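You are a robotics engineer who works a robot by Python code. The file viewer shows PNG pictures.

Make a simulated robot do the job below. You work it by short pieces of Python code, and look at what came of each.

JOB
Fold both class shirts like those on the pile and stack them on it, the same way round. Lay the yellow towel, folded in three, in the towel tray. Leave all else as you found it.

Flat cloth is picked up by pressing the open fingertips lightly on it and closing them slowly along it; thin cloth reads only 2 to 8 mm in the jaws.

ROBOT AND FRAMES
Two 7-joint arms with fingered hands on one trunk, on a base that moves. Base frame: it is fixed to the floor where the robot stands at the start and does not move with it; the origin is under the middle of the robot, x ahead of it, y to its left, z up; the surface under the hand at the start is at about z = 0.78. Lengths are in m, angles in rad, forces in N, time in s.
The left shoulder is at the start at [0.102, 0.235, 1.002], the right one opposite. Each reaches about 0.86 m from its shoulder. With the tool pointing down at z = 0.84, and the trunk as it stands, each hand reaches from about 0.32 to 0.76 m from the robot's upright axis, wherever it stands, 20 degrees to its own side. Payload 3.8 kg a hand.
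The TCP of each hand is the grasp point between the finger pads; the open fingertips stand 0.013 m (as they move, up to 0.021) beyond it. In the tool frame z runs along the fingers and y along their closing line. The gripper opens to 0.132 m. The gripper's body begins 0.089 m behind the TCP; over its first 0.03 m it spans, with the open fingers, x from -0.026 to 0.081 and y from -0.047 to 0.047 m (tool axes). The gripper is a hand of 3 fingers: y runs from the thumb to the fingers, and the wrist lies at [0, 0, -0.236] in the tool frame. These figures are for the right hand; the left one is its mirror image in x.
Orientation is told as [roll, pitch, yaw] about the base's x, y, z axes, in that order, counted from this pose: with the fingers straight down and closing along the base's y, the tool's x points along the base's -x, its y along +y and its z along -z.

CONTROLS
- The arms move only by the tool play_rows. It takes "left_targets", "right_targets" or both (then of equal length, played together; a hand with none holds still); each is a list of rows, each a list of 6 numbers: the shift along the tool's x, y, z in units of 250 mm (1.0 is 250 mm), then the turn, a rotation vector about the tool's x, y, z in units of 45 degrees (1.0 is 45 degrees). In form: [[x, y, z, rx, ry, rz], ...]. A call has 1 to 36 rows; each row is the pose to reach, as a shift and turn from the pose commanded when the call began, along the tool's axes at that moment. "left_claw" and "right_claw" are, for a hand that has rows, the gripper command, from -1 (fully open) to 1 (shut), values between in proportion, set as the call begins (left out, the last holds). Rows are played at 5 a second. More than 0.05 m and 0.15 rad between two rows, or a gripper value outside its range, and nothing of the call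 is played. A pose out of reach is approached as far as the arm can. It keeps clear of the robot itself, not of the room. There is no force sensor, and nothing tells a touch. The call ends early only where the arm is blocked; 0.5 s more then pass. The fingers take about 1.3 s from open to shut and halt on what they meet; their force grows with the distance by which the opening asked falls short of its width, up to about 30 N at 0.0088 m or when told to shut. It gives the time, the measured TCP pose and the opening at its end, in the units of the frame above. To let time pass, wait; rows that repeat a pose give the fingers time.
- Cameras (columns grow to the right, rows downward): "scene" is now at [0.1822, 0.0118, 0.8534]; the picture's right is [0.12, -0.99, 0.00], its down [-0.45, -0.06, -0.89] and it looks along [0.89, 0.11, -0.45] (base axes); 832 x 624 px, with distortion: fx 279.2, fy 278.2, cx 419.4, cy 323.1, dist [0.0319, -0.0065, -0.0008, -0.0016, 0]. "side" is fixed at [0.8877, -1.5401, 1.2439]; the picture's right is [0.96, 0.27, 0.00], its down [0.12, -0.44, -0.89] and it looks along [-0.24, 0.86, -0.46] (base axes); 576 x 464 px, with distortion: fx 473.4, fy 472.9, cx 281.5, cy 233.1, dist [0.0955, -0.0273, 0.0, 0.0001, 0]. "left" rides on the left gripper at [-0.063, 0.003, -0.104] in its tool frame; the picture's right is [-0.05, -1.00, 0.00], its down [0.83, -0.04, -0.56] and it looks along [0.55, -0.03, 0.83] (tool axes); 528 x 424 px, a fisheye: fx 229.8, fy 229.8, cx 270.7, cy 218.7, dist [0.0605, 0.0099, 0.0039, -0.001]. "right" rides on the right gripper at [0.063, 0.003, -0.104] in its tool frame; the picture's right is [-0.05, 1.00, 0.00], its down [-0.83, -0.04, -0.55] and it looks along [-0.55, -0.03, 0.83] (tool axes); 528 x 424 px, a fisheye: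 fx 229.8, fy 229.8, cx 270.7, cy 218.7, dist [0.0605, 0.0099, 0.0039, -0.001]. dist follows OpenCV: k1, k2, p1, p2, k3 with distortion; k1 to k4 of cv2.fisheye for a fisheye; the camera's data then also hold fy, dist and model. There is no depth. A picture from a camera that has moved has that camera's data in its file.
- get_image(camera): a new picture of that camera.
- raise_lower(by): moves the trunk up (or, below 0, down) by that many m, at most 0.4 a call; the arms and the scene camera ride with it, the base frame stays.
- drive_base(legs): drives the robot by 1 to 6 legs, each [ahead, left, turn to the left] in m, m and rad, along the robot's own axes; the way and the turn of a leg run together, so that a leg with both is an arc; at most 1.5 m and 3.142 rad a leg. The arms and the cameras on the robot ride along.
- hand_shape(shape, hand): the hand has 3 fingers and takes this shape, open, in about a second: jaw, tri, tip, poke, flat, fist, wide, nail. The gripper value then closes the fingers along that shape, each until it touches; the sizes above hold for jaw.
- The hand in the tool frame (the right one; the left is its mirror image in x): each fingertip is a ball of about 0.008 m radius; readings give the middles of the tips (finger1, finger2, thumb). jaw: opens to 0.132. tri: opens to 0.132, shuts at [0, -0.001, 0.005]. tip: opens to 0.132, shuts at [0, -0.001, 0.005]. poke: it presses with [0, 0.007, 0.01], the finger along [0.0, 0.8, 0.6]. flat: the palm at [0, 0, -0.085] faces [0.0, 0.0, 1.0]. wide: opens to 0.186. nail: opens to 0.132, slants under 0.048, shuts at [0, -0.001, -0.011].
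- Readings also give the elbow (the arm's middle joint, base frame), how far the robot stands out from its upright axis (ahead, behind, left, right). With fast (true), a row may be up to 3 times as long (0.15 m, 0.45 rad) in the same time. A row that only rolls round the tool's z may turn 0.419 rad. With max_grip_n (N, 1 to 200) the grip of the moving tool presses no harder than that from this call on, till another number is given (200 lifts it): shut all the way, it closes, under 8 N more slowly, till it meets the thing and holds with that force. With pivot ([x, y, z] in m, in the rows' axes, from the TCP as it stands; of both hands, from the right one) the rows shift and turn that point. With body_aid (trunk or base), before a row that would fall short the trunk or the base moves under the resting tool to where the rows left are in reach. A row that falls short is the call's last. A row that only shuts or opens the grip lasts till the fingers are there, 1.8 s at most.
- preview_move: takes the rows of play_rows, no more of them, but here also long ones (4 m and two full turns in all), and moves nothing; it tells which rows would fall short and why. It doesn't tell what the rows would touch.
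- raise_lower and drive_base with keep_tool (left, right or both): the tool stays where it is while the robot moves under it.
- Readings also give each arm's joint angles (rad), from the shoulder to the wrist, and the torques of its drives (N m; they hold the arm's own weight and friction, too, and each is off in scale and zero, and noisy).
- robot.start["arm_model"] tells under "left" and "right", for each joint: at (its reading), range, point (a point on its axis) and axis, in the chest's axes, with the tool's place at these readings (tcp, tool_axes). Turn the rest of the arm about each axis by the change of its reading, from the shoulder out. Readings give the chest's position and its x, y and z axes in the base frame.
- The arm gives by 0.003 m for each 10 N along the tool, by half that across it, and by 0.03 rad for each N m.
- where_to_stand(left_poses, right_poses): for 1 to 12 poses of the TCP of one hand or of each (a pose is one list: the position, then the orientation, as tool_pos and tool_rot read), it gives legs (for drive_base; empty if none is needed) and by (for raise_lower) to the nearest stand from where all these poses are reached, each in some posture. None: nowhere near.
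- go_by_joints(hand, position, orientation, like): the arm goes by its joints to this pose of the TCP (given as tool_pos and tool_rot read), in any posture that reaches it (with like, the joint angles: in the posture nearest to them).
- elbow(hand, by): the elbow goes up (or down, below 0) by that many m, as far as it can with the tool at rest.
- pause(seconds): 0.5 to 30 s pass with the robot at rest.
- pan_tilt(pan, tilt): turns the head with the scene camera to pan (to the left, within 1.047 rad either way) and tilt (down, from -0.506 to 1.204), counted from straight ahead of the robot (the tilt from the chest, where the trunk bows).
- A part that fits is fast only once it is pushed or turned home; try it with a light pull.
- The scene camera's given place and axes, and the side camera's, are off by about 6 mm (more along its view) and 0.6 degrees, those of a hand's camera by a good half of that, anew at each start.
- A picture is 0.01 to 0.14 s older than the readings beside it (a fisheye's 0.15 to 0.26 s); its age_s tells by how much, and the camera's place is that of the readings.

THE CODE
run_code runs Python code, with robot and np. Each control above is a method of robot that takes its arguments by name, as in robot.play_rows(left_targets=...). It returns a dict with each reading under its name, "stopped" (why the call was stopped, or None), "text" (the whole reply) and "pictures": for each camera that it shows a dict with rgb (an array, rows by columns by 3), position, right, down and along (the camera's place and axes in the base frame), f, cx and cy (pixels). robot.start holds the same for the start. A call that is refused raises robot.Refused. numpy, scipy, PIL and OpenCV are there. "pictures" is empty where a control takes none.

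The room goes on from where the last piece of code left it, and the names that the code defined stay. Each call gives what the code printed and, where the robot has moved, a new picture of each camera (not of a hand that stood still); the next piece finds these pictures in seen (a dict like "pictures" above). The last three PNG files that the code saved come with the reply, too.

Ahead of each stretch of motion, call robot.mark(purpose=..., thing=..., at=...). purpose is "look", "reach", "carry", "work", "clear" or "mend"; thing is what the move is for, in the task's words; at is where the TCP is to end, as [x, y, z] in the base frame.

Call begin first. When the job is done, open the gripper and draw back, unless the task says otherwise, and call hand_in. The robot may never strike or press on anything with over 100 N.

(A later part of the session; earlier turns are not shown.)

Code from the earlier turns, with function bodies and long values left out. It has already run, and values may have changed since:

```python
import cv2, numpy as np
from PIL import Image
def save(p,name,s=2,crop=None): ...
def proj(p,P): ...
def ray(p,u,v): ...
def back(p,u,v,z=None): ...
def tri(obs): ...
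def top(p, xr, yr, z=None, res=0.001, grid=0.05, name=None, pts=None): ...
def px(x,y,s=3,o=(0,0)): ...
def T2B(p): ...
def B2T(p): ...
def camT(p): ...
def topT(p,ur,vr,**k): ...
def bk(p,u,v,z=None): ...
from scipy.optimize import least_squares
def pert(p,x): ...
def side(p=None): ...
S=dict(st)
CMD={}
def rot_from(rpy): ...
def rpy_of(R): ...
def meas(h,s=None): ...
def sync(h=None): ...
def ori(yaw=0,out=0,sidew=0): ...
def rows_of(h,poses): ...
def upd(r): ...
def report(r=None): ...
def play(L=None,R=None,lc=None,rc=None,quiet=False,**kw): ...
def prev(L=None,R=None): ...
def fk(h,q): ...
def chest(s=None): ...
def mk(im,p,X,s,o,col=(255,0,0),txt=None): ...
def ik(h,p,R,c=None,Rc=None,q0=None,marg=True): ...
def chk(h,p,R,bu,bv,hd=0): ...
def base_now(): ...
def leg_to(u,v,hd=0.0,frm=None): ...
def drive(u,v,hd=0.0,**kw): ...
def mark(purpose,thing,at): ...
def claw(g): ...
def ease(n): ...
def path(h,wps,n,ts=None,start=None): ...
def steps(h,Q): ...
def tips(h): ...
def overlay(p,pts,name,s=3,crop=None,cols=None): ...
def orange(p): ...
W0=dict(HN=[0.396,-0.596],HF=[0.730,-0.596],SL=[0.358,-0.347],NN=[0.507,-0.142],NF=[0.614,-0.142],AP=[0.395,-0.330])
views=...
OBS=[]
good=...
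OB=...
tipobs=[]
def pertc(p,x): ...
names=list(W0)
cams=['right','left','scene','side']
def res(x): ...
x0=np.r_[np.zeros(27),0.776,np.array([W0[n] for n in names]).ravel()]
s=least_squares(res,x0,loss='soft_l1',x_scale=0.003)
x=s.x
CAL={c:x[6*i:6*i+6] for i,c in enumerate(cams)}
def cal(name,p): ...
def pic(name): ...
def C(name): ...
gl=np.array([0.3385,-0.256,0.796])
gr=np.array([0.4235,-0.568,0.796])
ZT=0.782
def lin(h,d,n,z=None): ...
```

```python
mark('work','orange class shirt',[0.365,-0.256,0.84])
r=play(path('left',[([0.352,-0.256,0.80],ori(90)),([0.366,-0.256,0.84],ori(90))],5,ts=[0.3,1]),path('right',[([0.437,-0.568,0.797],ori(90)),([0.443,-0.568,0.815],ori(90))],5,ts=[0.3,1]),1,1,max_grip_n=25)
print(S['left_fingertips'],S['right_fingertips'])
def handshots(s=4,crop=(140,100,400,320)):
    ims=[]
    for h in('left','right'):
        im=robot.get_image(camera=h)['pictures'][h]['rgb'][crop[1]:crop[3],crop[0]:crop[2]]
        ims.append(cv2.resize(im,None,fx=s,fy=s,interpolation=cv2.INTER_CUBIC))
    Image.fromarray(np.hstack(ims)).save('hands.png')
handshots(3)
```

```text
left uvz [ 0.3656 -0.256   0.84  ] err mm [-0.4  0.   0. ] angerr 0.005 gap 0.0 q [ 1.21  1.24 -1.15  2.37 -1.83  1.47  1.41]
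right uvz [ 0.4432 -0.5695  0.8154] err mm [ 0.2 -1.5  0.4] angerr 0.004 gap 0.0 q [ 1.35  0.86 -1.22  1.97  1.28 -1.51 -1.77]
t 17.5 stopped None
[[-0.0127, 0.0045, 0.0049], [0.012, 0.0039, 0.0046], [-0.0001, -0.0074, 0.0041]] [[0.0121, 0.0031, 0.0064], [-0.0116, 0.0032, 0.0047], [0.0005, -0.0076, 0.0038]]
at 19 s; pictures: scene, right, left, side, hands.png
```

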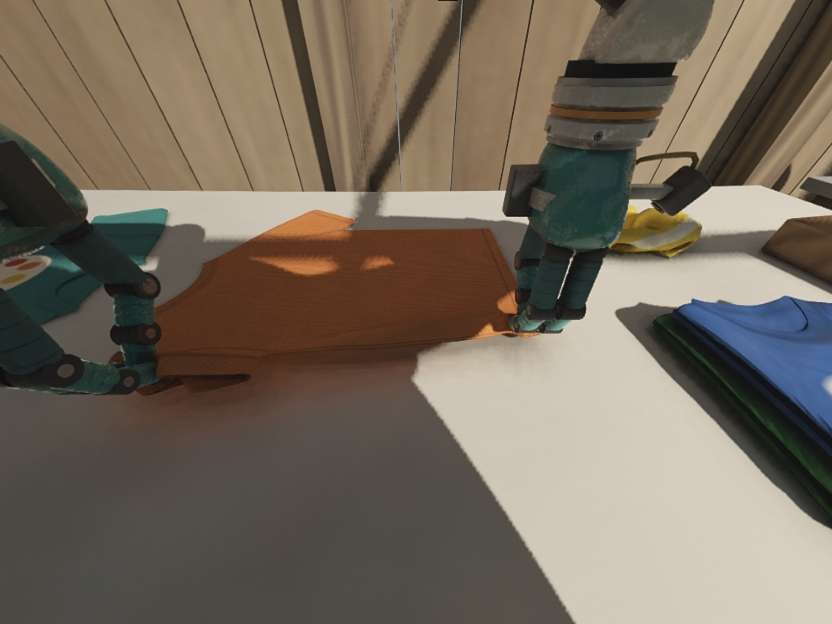

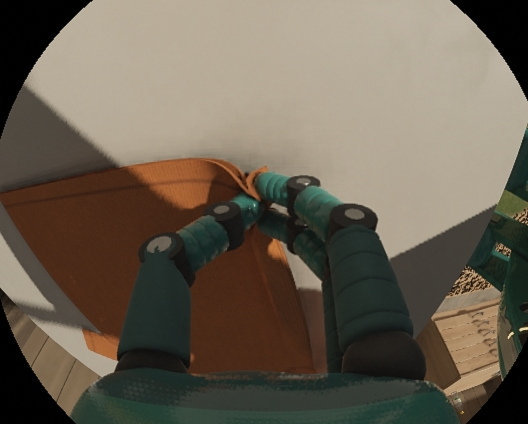

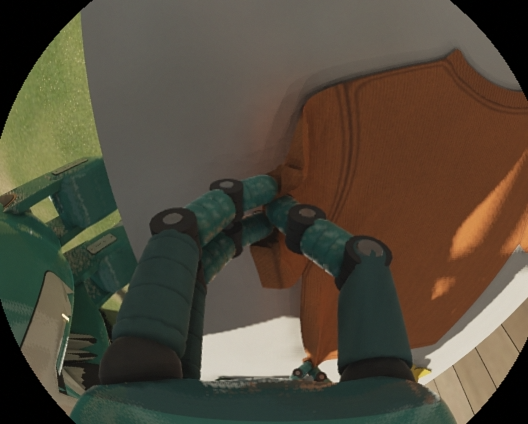

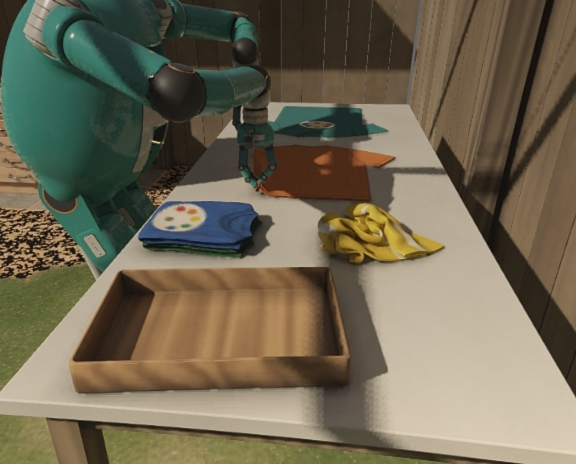

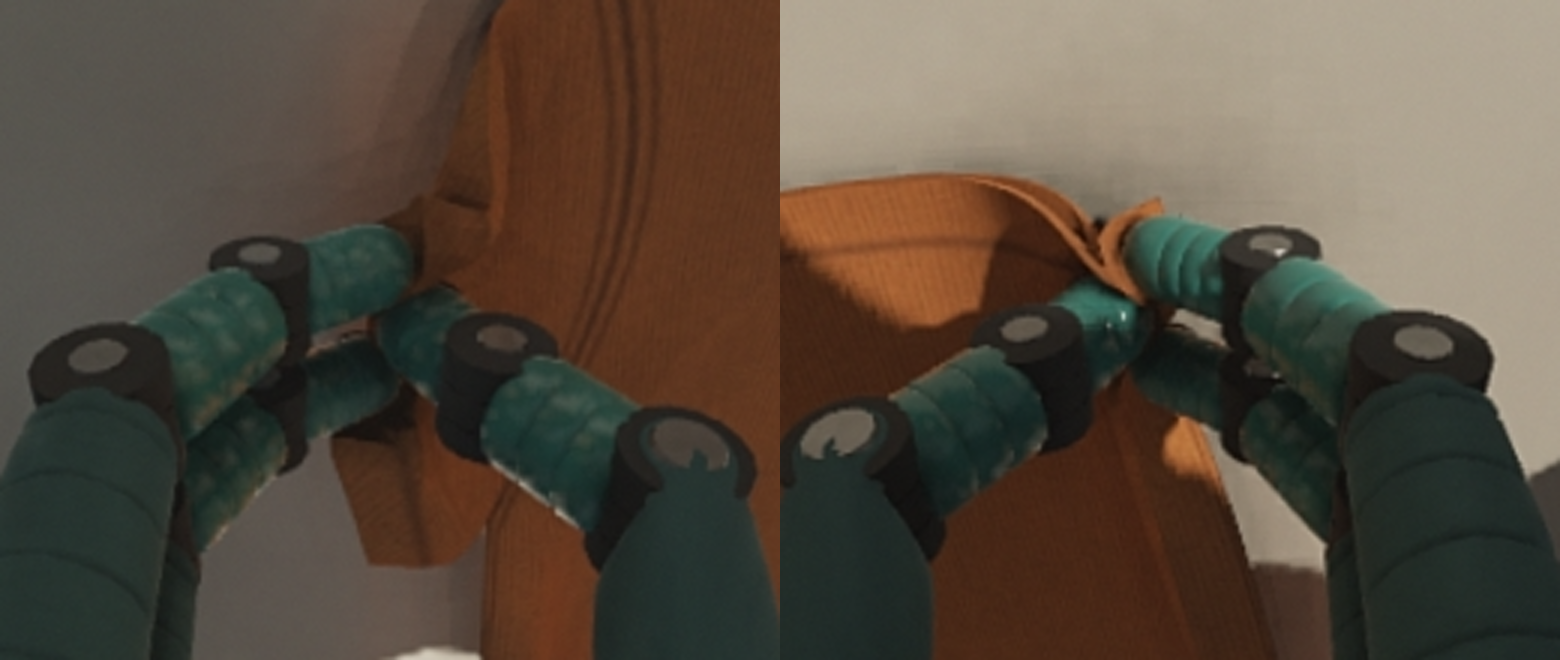

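```python
topT(pic('scene'),(0.3,0.9),(-0.75,0.0),res=0.0006,name='t1.png');
```

```text
at 23 s; pictures: t1.png
```

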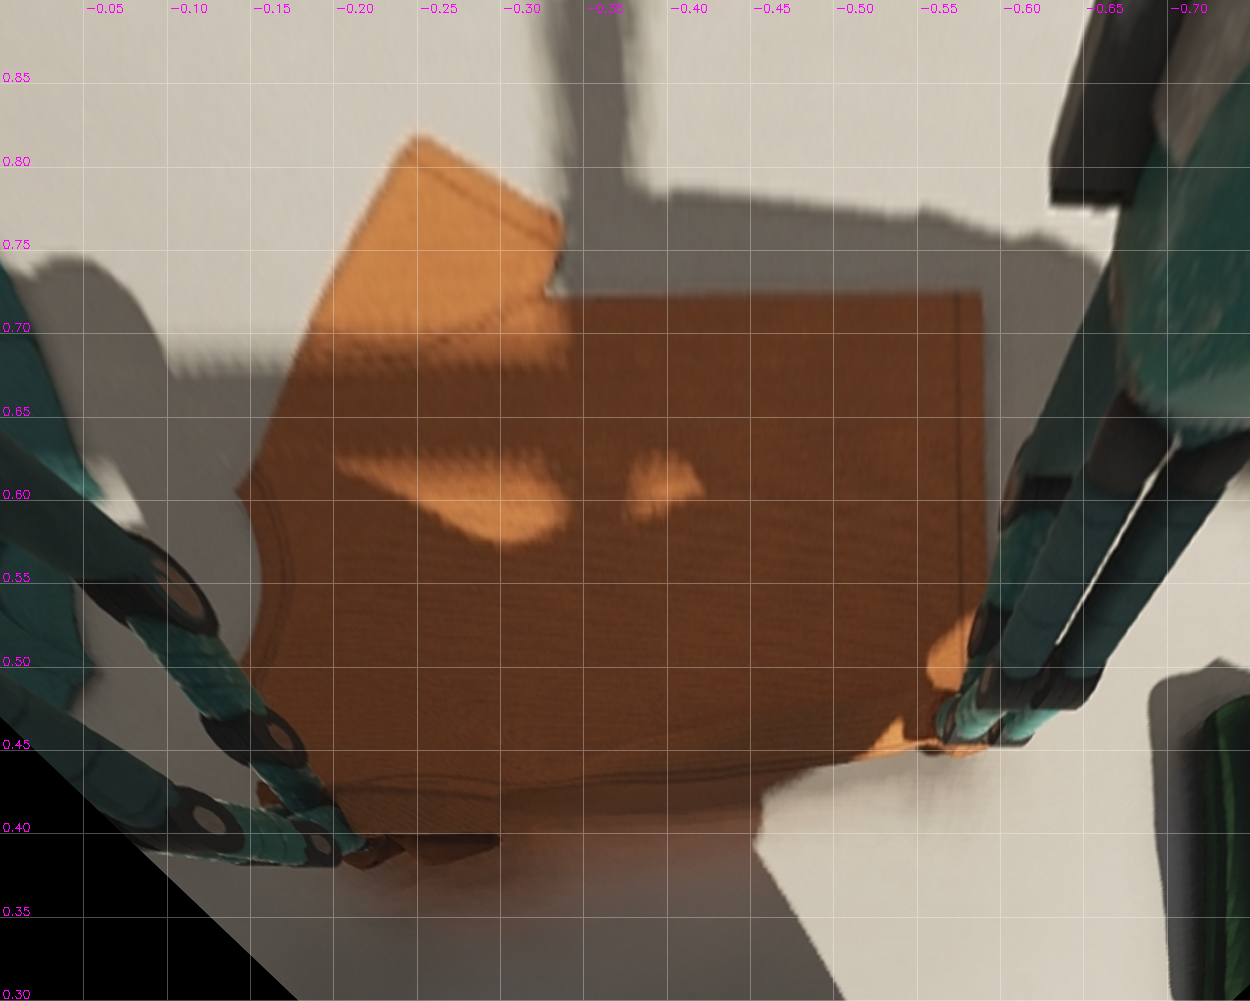

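```python
WL=[([0.41,-0.256,0.885],ori(90,-3)),([0.475,-0.256,0.90],ori(90,-10)),([0.545,-0.256,0.868],ori(90,-18)),([0.588,-0.256,0.808],ori(90,-22))]
WR=[([0.456,-0.568,0.832],ori(90,-4)),([0.478,-0.568,0.836],ori(90,-12)),([0.503,-0.568,0.824],ori(90,-20)),([0.519,-0.568,0.803],ori(90,-25))]
ts=[0.22,0.48,0.75,1]
QL=path('left',WL,15,ts);QR=path('right',WR,15,ts)
t=prev(QL,QR);print(t)
if t.startswith('every'):
    mark('work','orange class shirt',QL[-1][0])
    r=play(QL,QR);handshots(3)
    topT(pic('scene'),(0.3,0.9),(-0.75,0.0),res=0.0007,name='t1.png');
```

```text
every row is in reach
left fingertips at the last pose, as now bent (base frame): [[0.614, -0.147, 0.805], [0.618, -0.171, 0.805], [0.626, -0.158, 0.802]]
right fingertips at the last pose, as now bent (base frame): [[0.6, -0.49, 0.8], [0.597, -0.466, 0.799], [0.609, -0.476, 0.796]]
left uvz [ 0.5872 -0.2557  0.806 ] err mm [-0.8  0.3 -2. ] angerr 0.005 gap 0.0 q [ 1.5   0.6  -1.22  0.74 -1.53  1.72  0.44]
right uvz [ 0.5186 -0.5687  0.8041] err mm [-0.4 -0.7  1.1] angerr 0.005 gap 0.0 q [ 1.46  0.56 -1.2   1.07  1.64 -1.73 -2.35]
t 30.7 stopped None
at 33 s; pictures: scene, right, left, side, hands.png, t1.png
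```

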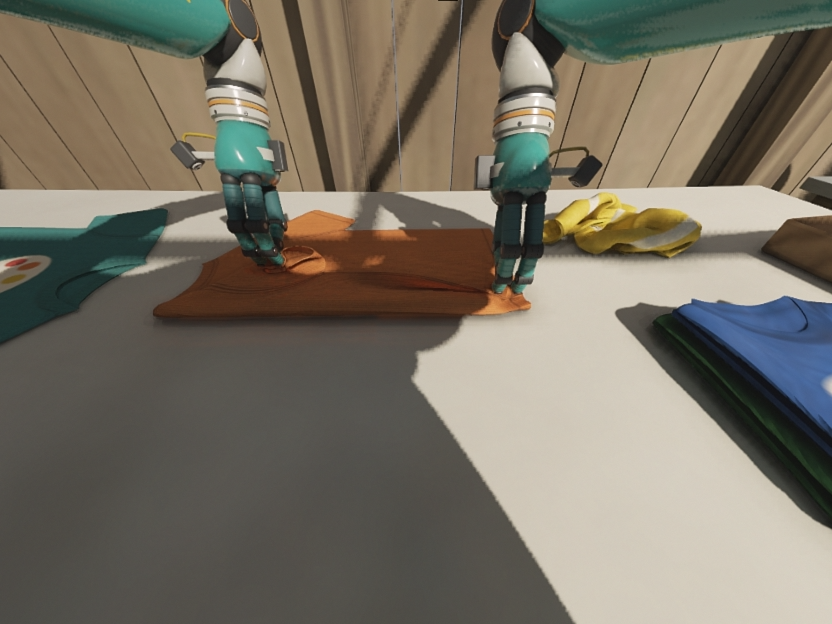

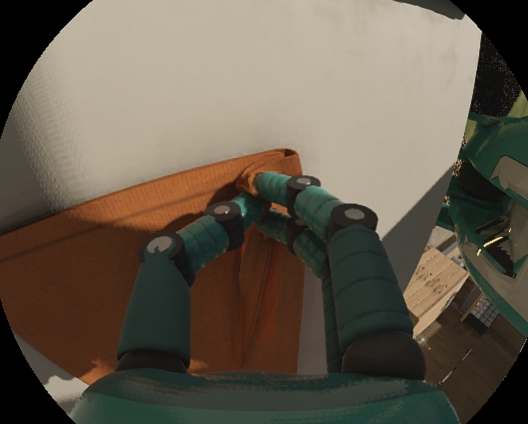

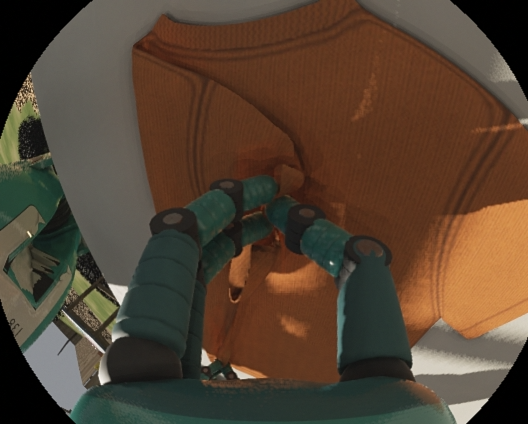

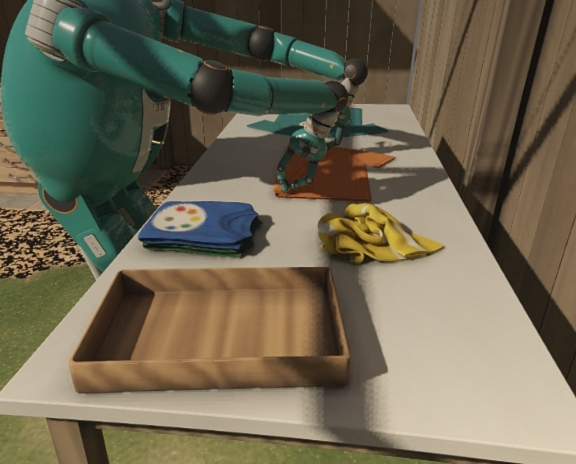

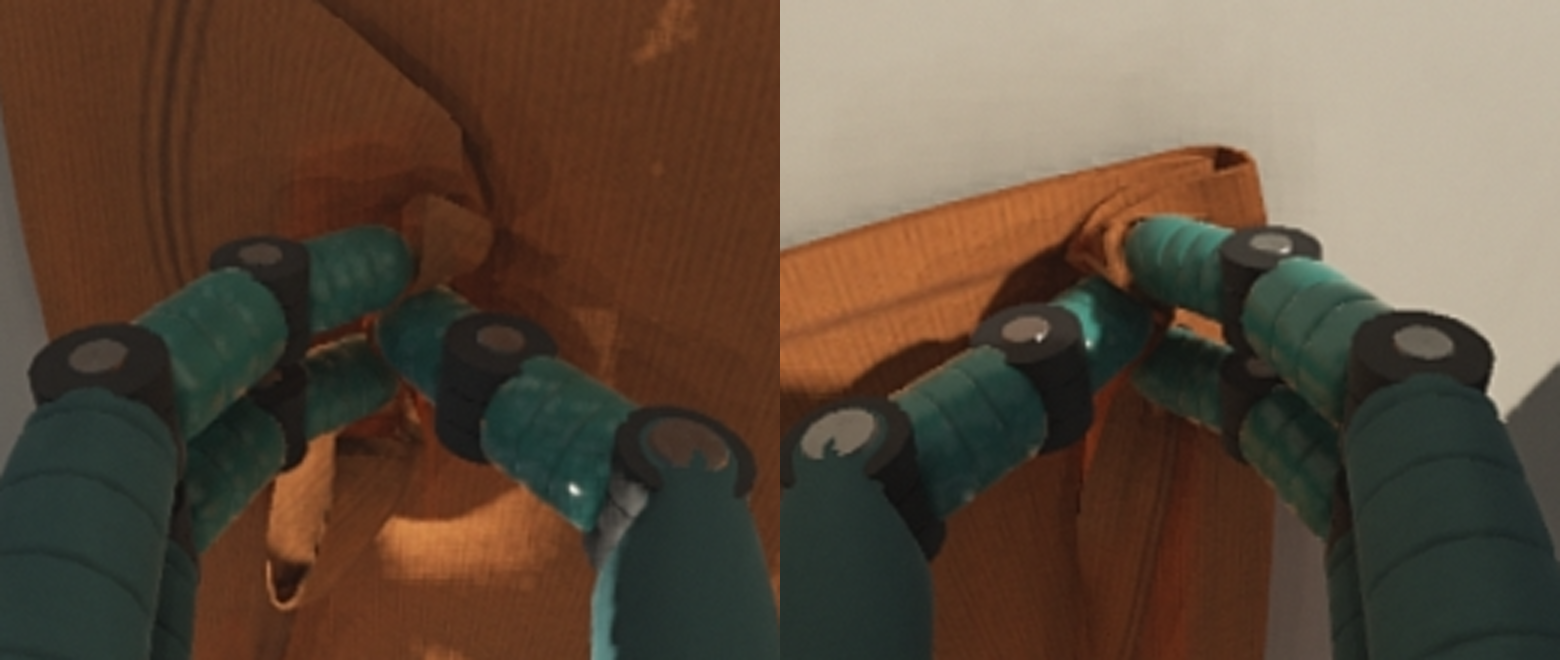

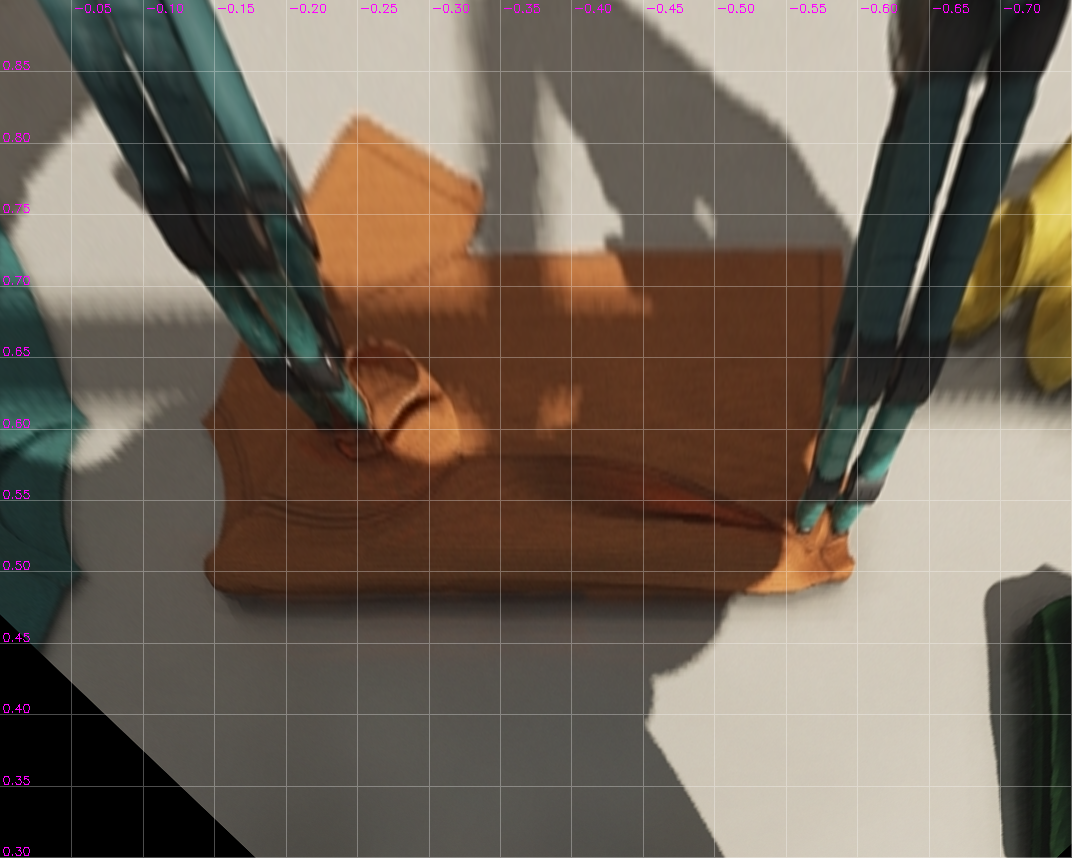

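```python
a=topT(C('left'),(0.4,0.75),(-0.45,-0.08),res=0.0005,z=0.787,grid=0.025)
b=topT(C('right'),(0.4,0.75),(-0.65,-0.3),res=0.0005,z=0.787,grid=0.025)
Image.fromarray(np.hstack([a,b])).save('t1.png')
```

```text
at 33 s; pictures: t1.png
```

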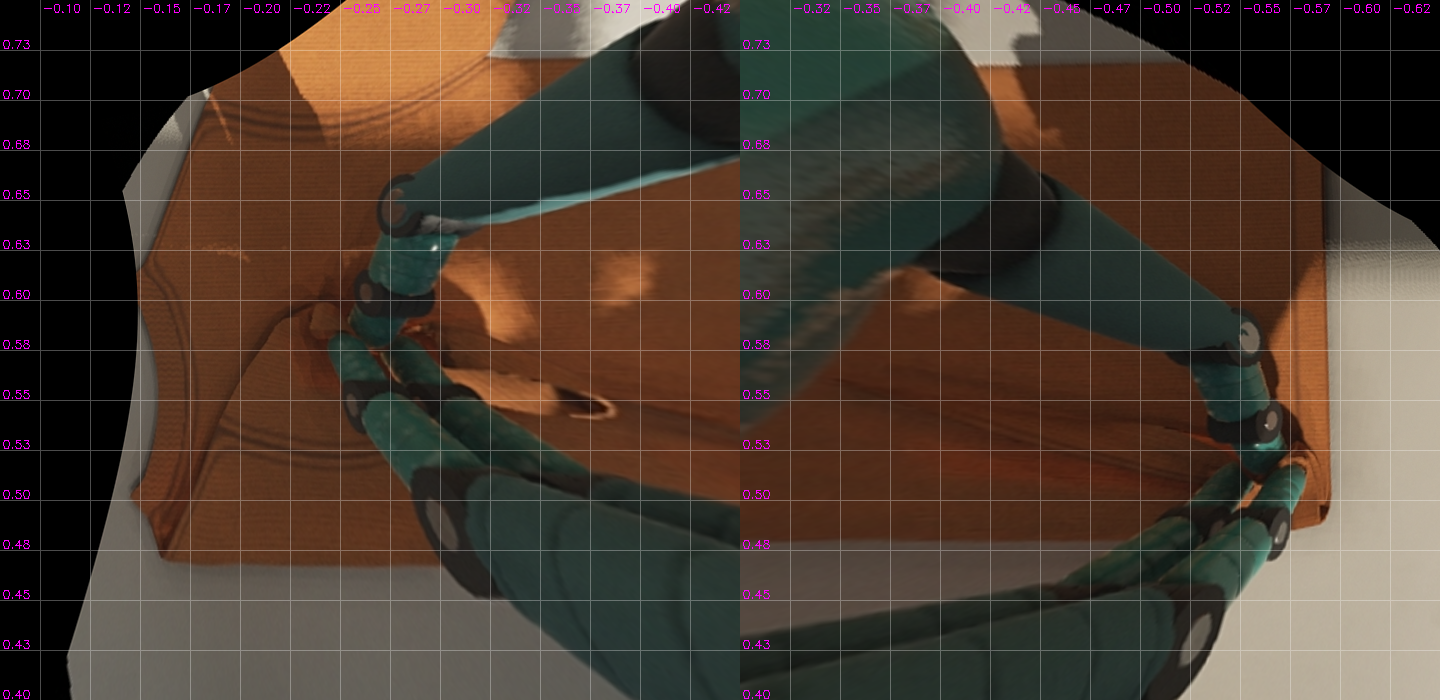

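```python
mark('clear','orange class shirt',[0.60,-0.256,0.88])
WL=[([0.590,-0.256,0.809],ori(90,-22)),([0.605,-0.256,0.825],ori(90,-18)),([0.61,-0.256,0.88],ori(90,-5))]
WR=[([0.521,-0.568,0.805],ori(90,-25)),([0.538,-0.568,0.818],ori(90,-20)),([0.57,-0.568,0.88],ori(90,-5))]
ts=[0.25,0.55,1]
r=play(path('left',WL,9,ts),path('right',WR,9,ts),claw(0.034),claw(0.034))
topT(pic('scene'),(0.3,0.9),(-0.75,0.0),res=0.0007,name='t1.png');
```

```text
left uvz [ 0.6095 -0.2568  0.8819] err mm [-0.5 -0.8  1.9] angerr 0.005 gap 0.0349 q [ 1.55  0.85 -1.17  1.24 -1.61  1.6   0.72]
right uvz [ 0.5687 -0.5691  0.8807] err mm [-1.3 -1.1  0.7] angerr 0.006 gap 0.0355 q [ 1.57  0.72 -1.17  1.36  1.51 -1.62 -2.19]
t 37.0 stopped None
at 37 s; pictures: scene, right, left, side, t1.png
```

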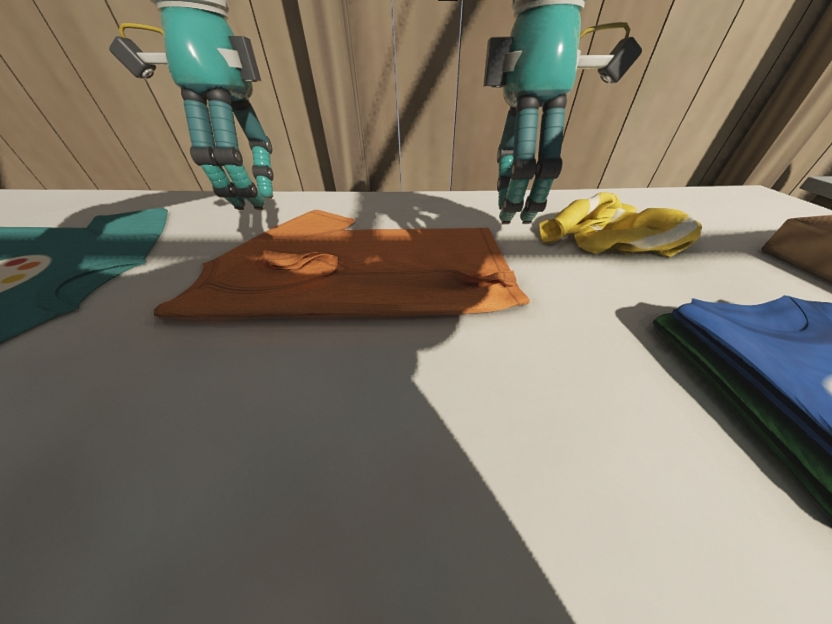

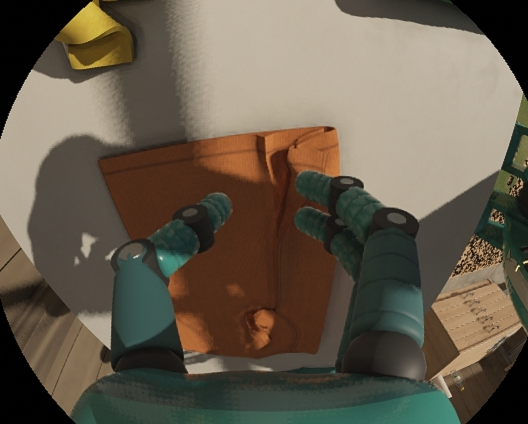

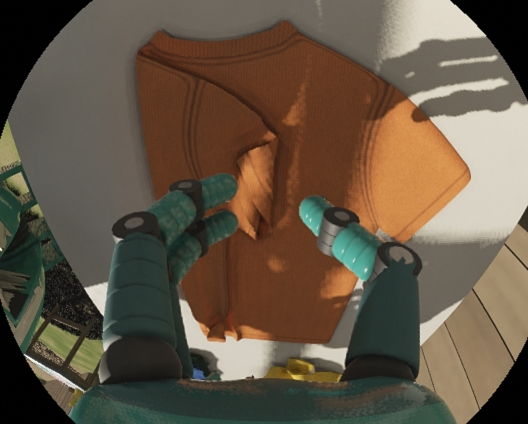

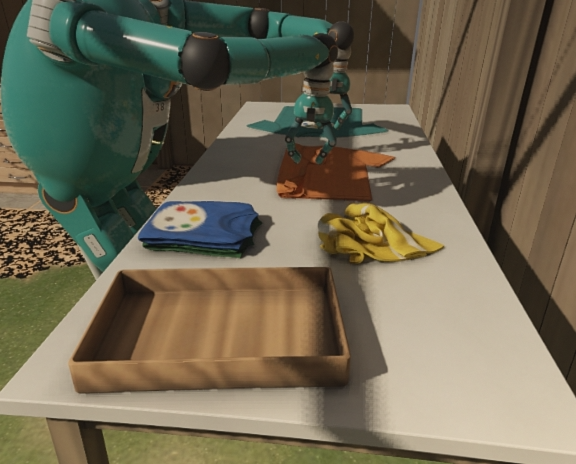

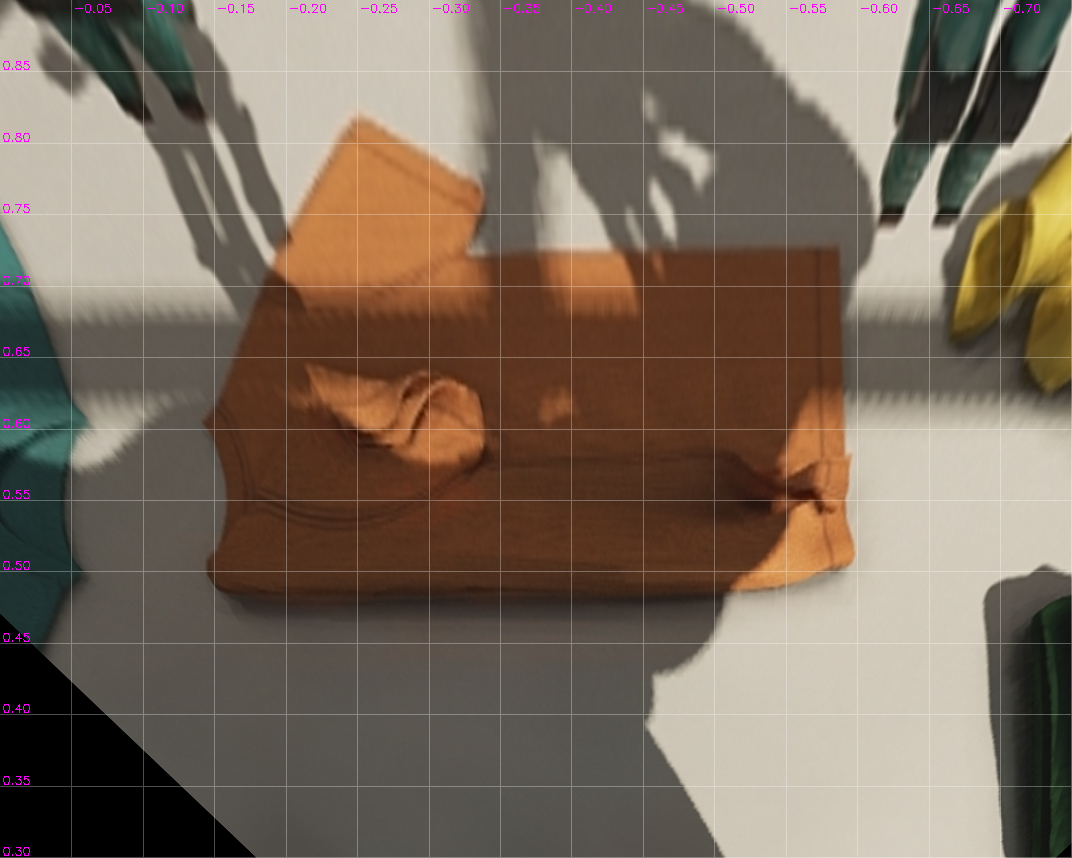

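```python
save(seen['left'],'a.png',6,(180,90,340,270))
save(seen['scene'],'b.png',4,(130,190,560,340))
save(seen['right'],'c.png',6,(230,110,360,240))
```

```text
at 37 s; pictures: a.png, b.png, c.png
```

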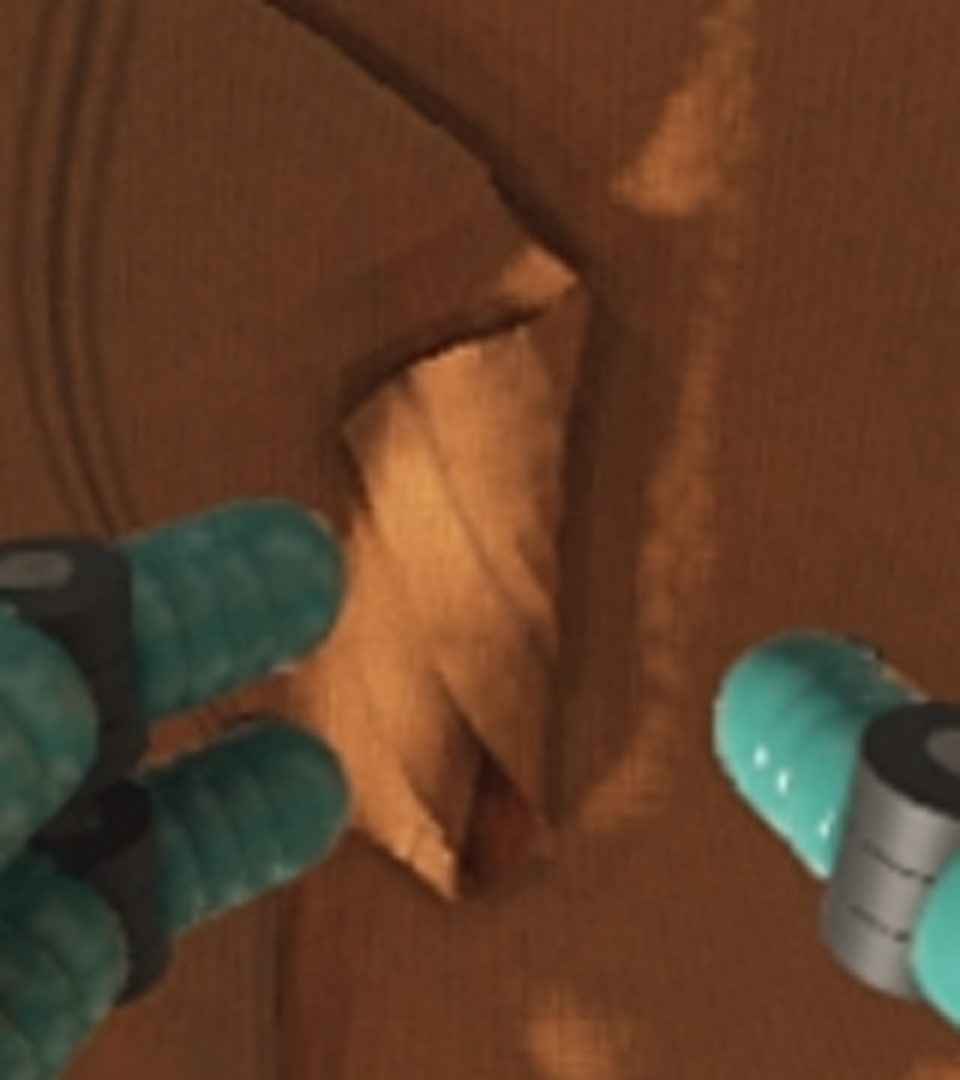

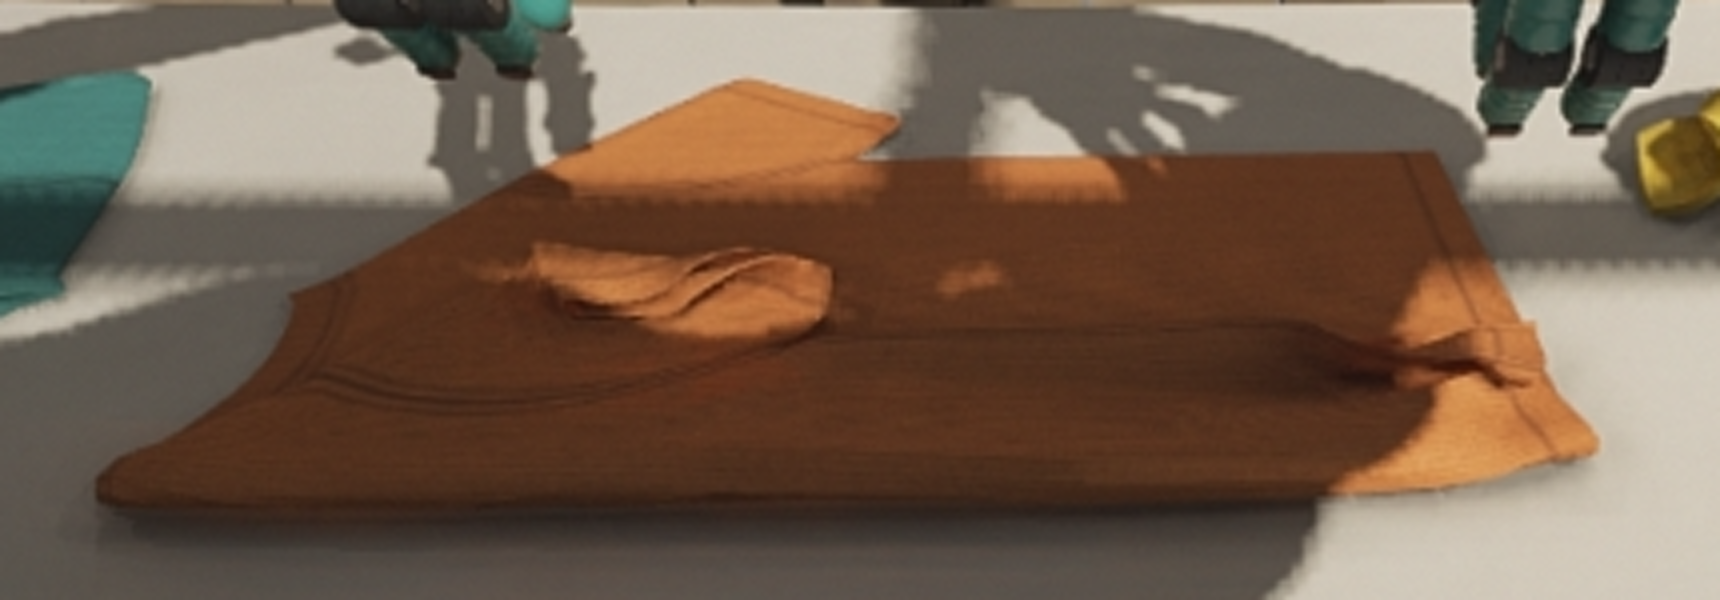

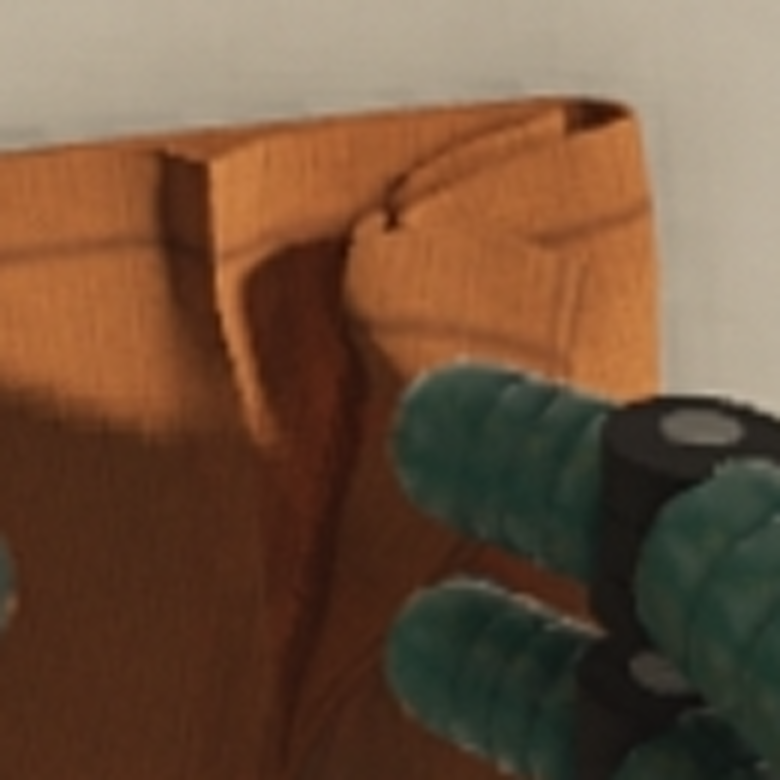

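```python
for bu,bv,hd in((0.105,-0.44,-8),(0.105,-0.44,-12),(0.11,-0.42,-10)):
    print(bu,bv,hd)
    chk('left',[0.787,-0.249,0.7935],ori(90),bu,bv,hd);chk('left',[0.787,-0.249,0.82],ori(90),bu,bv,hd)
    chk('left',[0.535,-0.249,0.81],ori(90,25),bu,bv,hd)
    chk('right',[0.70,-0.565,0.7935],ori(90),bu,bv,hd);chk('right',[0.62,-0.565,0.80],ori(90,30),bu,bv,hd)
sd=pic('side');im=cv2.resize(sd['rgb'][:300,0:300],None,fx=4,fy=4,interpolation=cv2.INTER_CUBIC)
for u in (0.1,0.15,0.226):
    for z in (0.6,0.7,0.78,0.85,0.95):
        mk(im,sd,[u,-0.458,z],4,(0,0),(255,255,0),'%.2f,%.2f'%(u,z))
Image.fromarray(im).save('a.png')
```

```text
0.105 -0.44 -8
left [ 0.787 -0.249  0.794] ep 0.000 er 0.00 q [ 1.57  0.67 -1.48  0.59 -1.41  1.29  0.37] minmarg j4 0.56 elbow [ 0.51 -0.17  1.11]
left [ 0.787 -0.249  0.82 ] ep 0.000 er 0.00 q [ 1.61  0.72 -1.5   0.67 -1.39  1.32  0.41] minmarg j4 0.64 elbow [ 0.51 -0.16  1.13]
left [ 0.535 -0.249  0.81 ] ep 0.000 er 0.00 q [ 1.05  1.31 -1.22  2.4  -2.46  1.34  1.61] minmarg j4 0.12 elbow [0.39 0.04 1.1 ]
right [ 0.7   -0.565  0.794] ep 0.000 er 0.00 q [ 1.63  0.33 -1.38  0.73  1.52 -1.35 -2.55] minmarg j7 0.45 elbow [ 0.44 -0.7   1.1 ]
right [ 0.62  -0.565  0.8  ] ep 0.000 er 0.00 q [ 1.53  0.73 -1.53  1.84  0.76 -1.19 -1.62] minmarg j4 0.68 elbow [ 0.41 -0.83  1.1 ]
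0.105 -0.44 -12
left [ 0.787 -0.249  0.794] ep 0.000 er 0.00 q [ 1.53  0.84 -1.49  0.79 -1.42  1.26  0.47] minmarg j6 0.75 elbow [ 0.52 -0.15  1.12]
left [ 0.787 -0.249  0.82 ] ep 0.000 er 0.00 q [ 1.58  0.88 -1.5   0.85 -1.4   1.29  0.49] minmarg j6 0.72 elbow [ 0.52 -0.14  1.13]
left [ 0.535 -0.249  0.81 ] ep 0.000 er 0.00 q [ 0.85  1.36 -1.03  2.44 -2.48  1.38  1.59] minmarg j4 0.07 elbow [0.39 0.04 1.09]
right [ 0.7   -0.565  0.794] ep 0.000 er 0.00 q [ 1.66  0.15 -1.32  0.47  1.48 -1.37 -2.69] minmarg j7 0.31 elbow [ 0.43 -0.66  1.09]
right [ 0.62  -0.565  0.8  ] ep 0.000 er 0.00 q [ 1.55  0.65 -1.54  1.77  0.78 -1.17 -1.67] minmarg j4 0.75 elbow [ 0.39 -0.83  1.1 ]
0.11 -0.42 -10
left [ 0.787 -0.249  0.794] ep 0.000 er 0.00 q [ 1.56  0.75 -1.49  0.75 -1.42  1.27  0.48] minmarg j4 0.71 elbow [ 0.52 -0.14  1.11]
left [ 0.787 -0.249  0.82 ] ep 0.000 er 0.00 q [ 1.6   0.79 -1.51  0.81 -1.4   1.3   0.51] minmarg j6 0.71 elbow [ 0.52 -0.13  1.13]
left [ 0.535 -0.249  0.81 ] ep 0.000 er 0.00 q [ 1.09  1.29 -1.27  2.43 -2.48  1.39  1.7 ] minmarg j4 0.09 elbow [0.42 0.04 1.1 ]
right [ 0.7   -0.565  0.794] ep 0.000 er 0.00 q [ 1.63  0.33 -1.38  0.73  1.52 -1.35 -2.58] minmarg j7 0.42 elbow [ 0.44 -0.69  1.1 ]
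right [ 0.62  -0.565  0.8  ] ep 0.000 er 0.00 q [ 1.52  0.75 -1.53  1.84  0.76 -1.17 -1.66] minmarg j4 0.67 elbow [ 0.4  -0.83  1.1 ]
at 37 s; pictures: a.png
```

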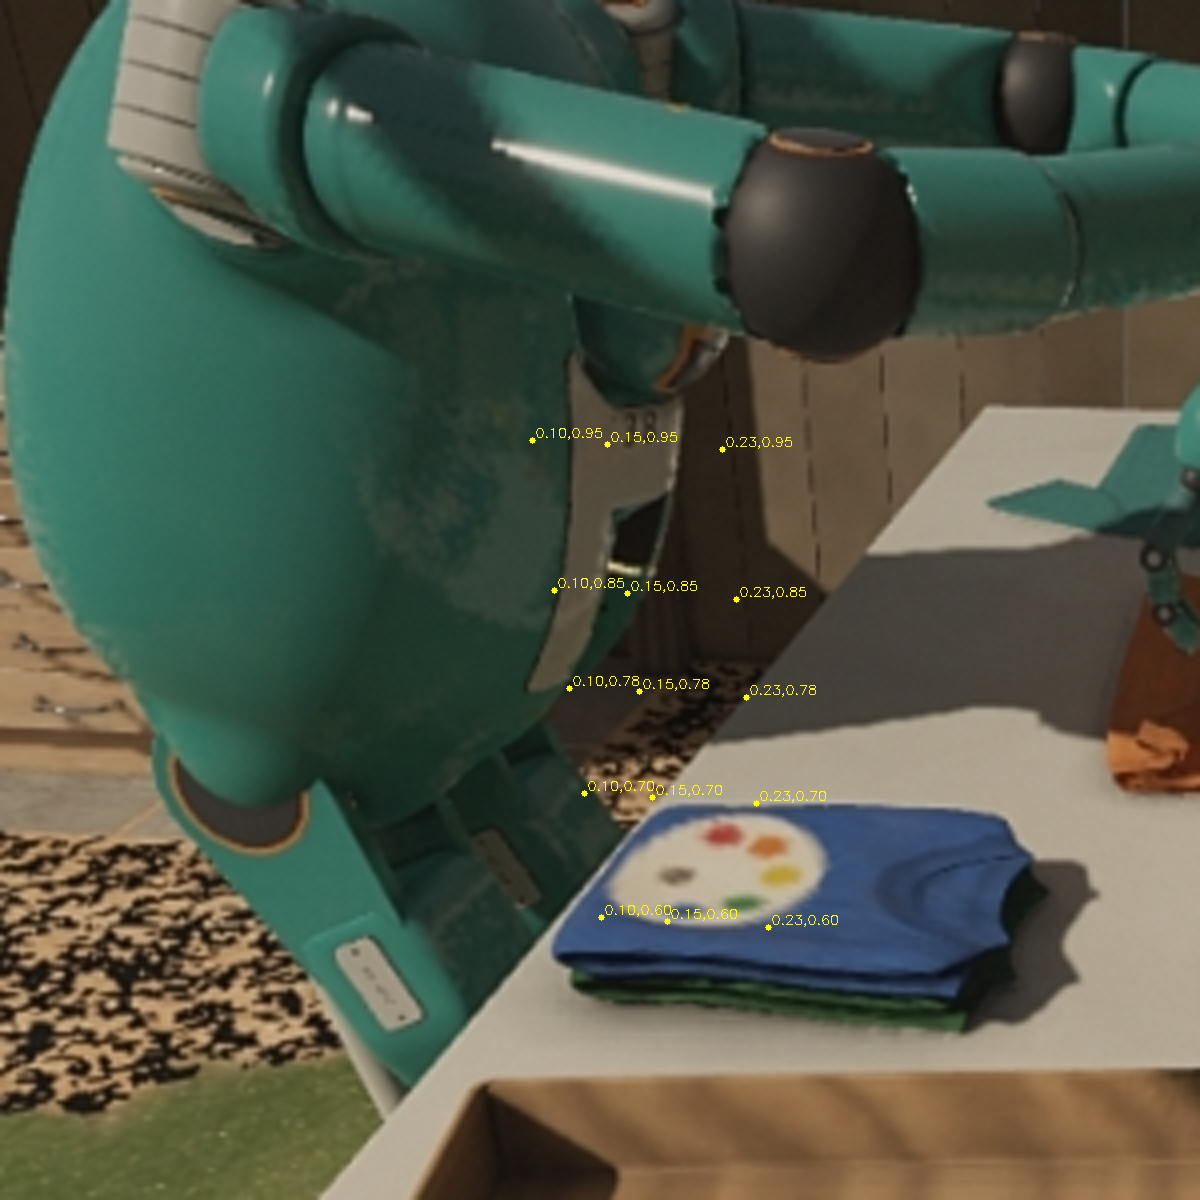

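```python
mark('reach','orange class shirt',[0.787,-0.249,0.82])
drive(0.12,-0.44,np.radians(-5))
QL=path('left',[([0.76,-0.26,0.86],ori(90)),([0.787,-0.249,0.82],ori(90))],7)
QR=path('right',[([0.685,-0.575,0.855],ori(90)),([0.701,-0.565,0.82],ori(90))],7)
print(CMD['left'][0],CMD['right'][0],steps('left',QL),steps('right',QR));t=prev(QL,QR);print(t)
if t.startswith('every'):
    r=play(QL,QR,claw(0.031),claw(0.031))
def aimshots(z=None,s=3,crop=(120,90,420,320),extra=()):
    ims=[]
    for h in('left','right'):
        p=pic(h);t=tips(h);g=t.copy();g[:,2]=z or ZT
        im=cv2.resize(p['rgb'][crop[1]:crop[3],crop[0]:crop[2]],None,fx=s,fy=s,interpolation=cv2.INTER_CUBIC)
        for X in t: mk(im,p,X,s,crop[:2],(255,0,0))
        for X in g: mk(im,p,X,s,crop[:2],(255,255,0))
        for X in extra: mk(im,p,X,s,crop[:2],(0,255,255))
        ims.append(im)
    Image.fromarray(np.hstack(ims)).save('hands.png')
aimshots()
```

```text
base [ 0.1245 -0.4365 -0.0854] stopped None
[ 0.70743757 -0.28593351  0.8804    ] [ 0.64418168 -0.59346461  0.8782    ] (np.float64(0.0197), 0.037) (np.float64(0.016), 0.037)
every row is in reach
left fingertips at the last pose, as now bent (base frame): [[0.791, -0.111, 0.815], [0.795, -0.135, 0.815], [0.843, -0.115, 0.816]]
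right fingertips at the last pose, as now bent (base frame): [[0.758, -0.462, 0.816], [0.755, -0.438, 0.816], [0.808, -0.441, 0.817]]
left uvz [ 0.7865 -0.2477  0.819 ] err mm [-0.5  1.3 -1. ] angerr 0.005 gap 0.0304 q [ 1.53  0.67 -1.2   0.72 -1.68  1.42  0.44]
right uvz [ 0.7007 -0.5647  0.8204] err mm [-0.3  0.3  0.4] angerr 0.003 gap 0.0296 q [ 1.56  0.51 -1.22  1.03  1.39 -1.47 -2.4 ]
t 40.3 stopped None
at 40 s; pictures: scene, right, left, side, hands.png
```

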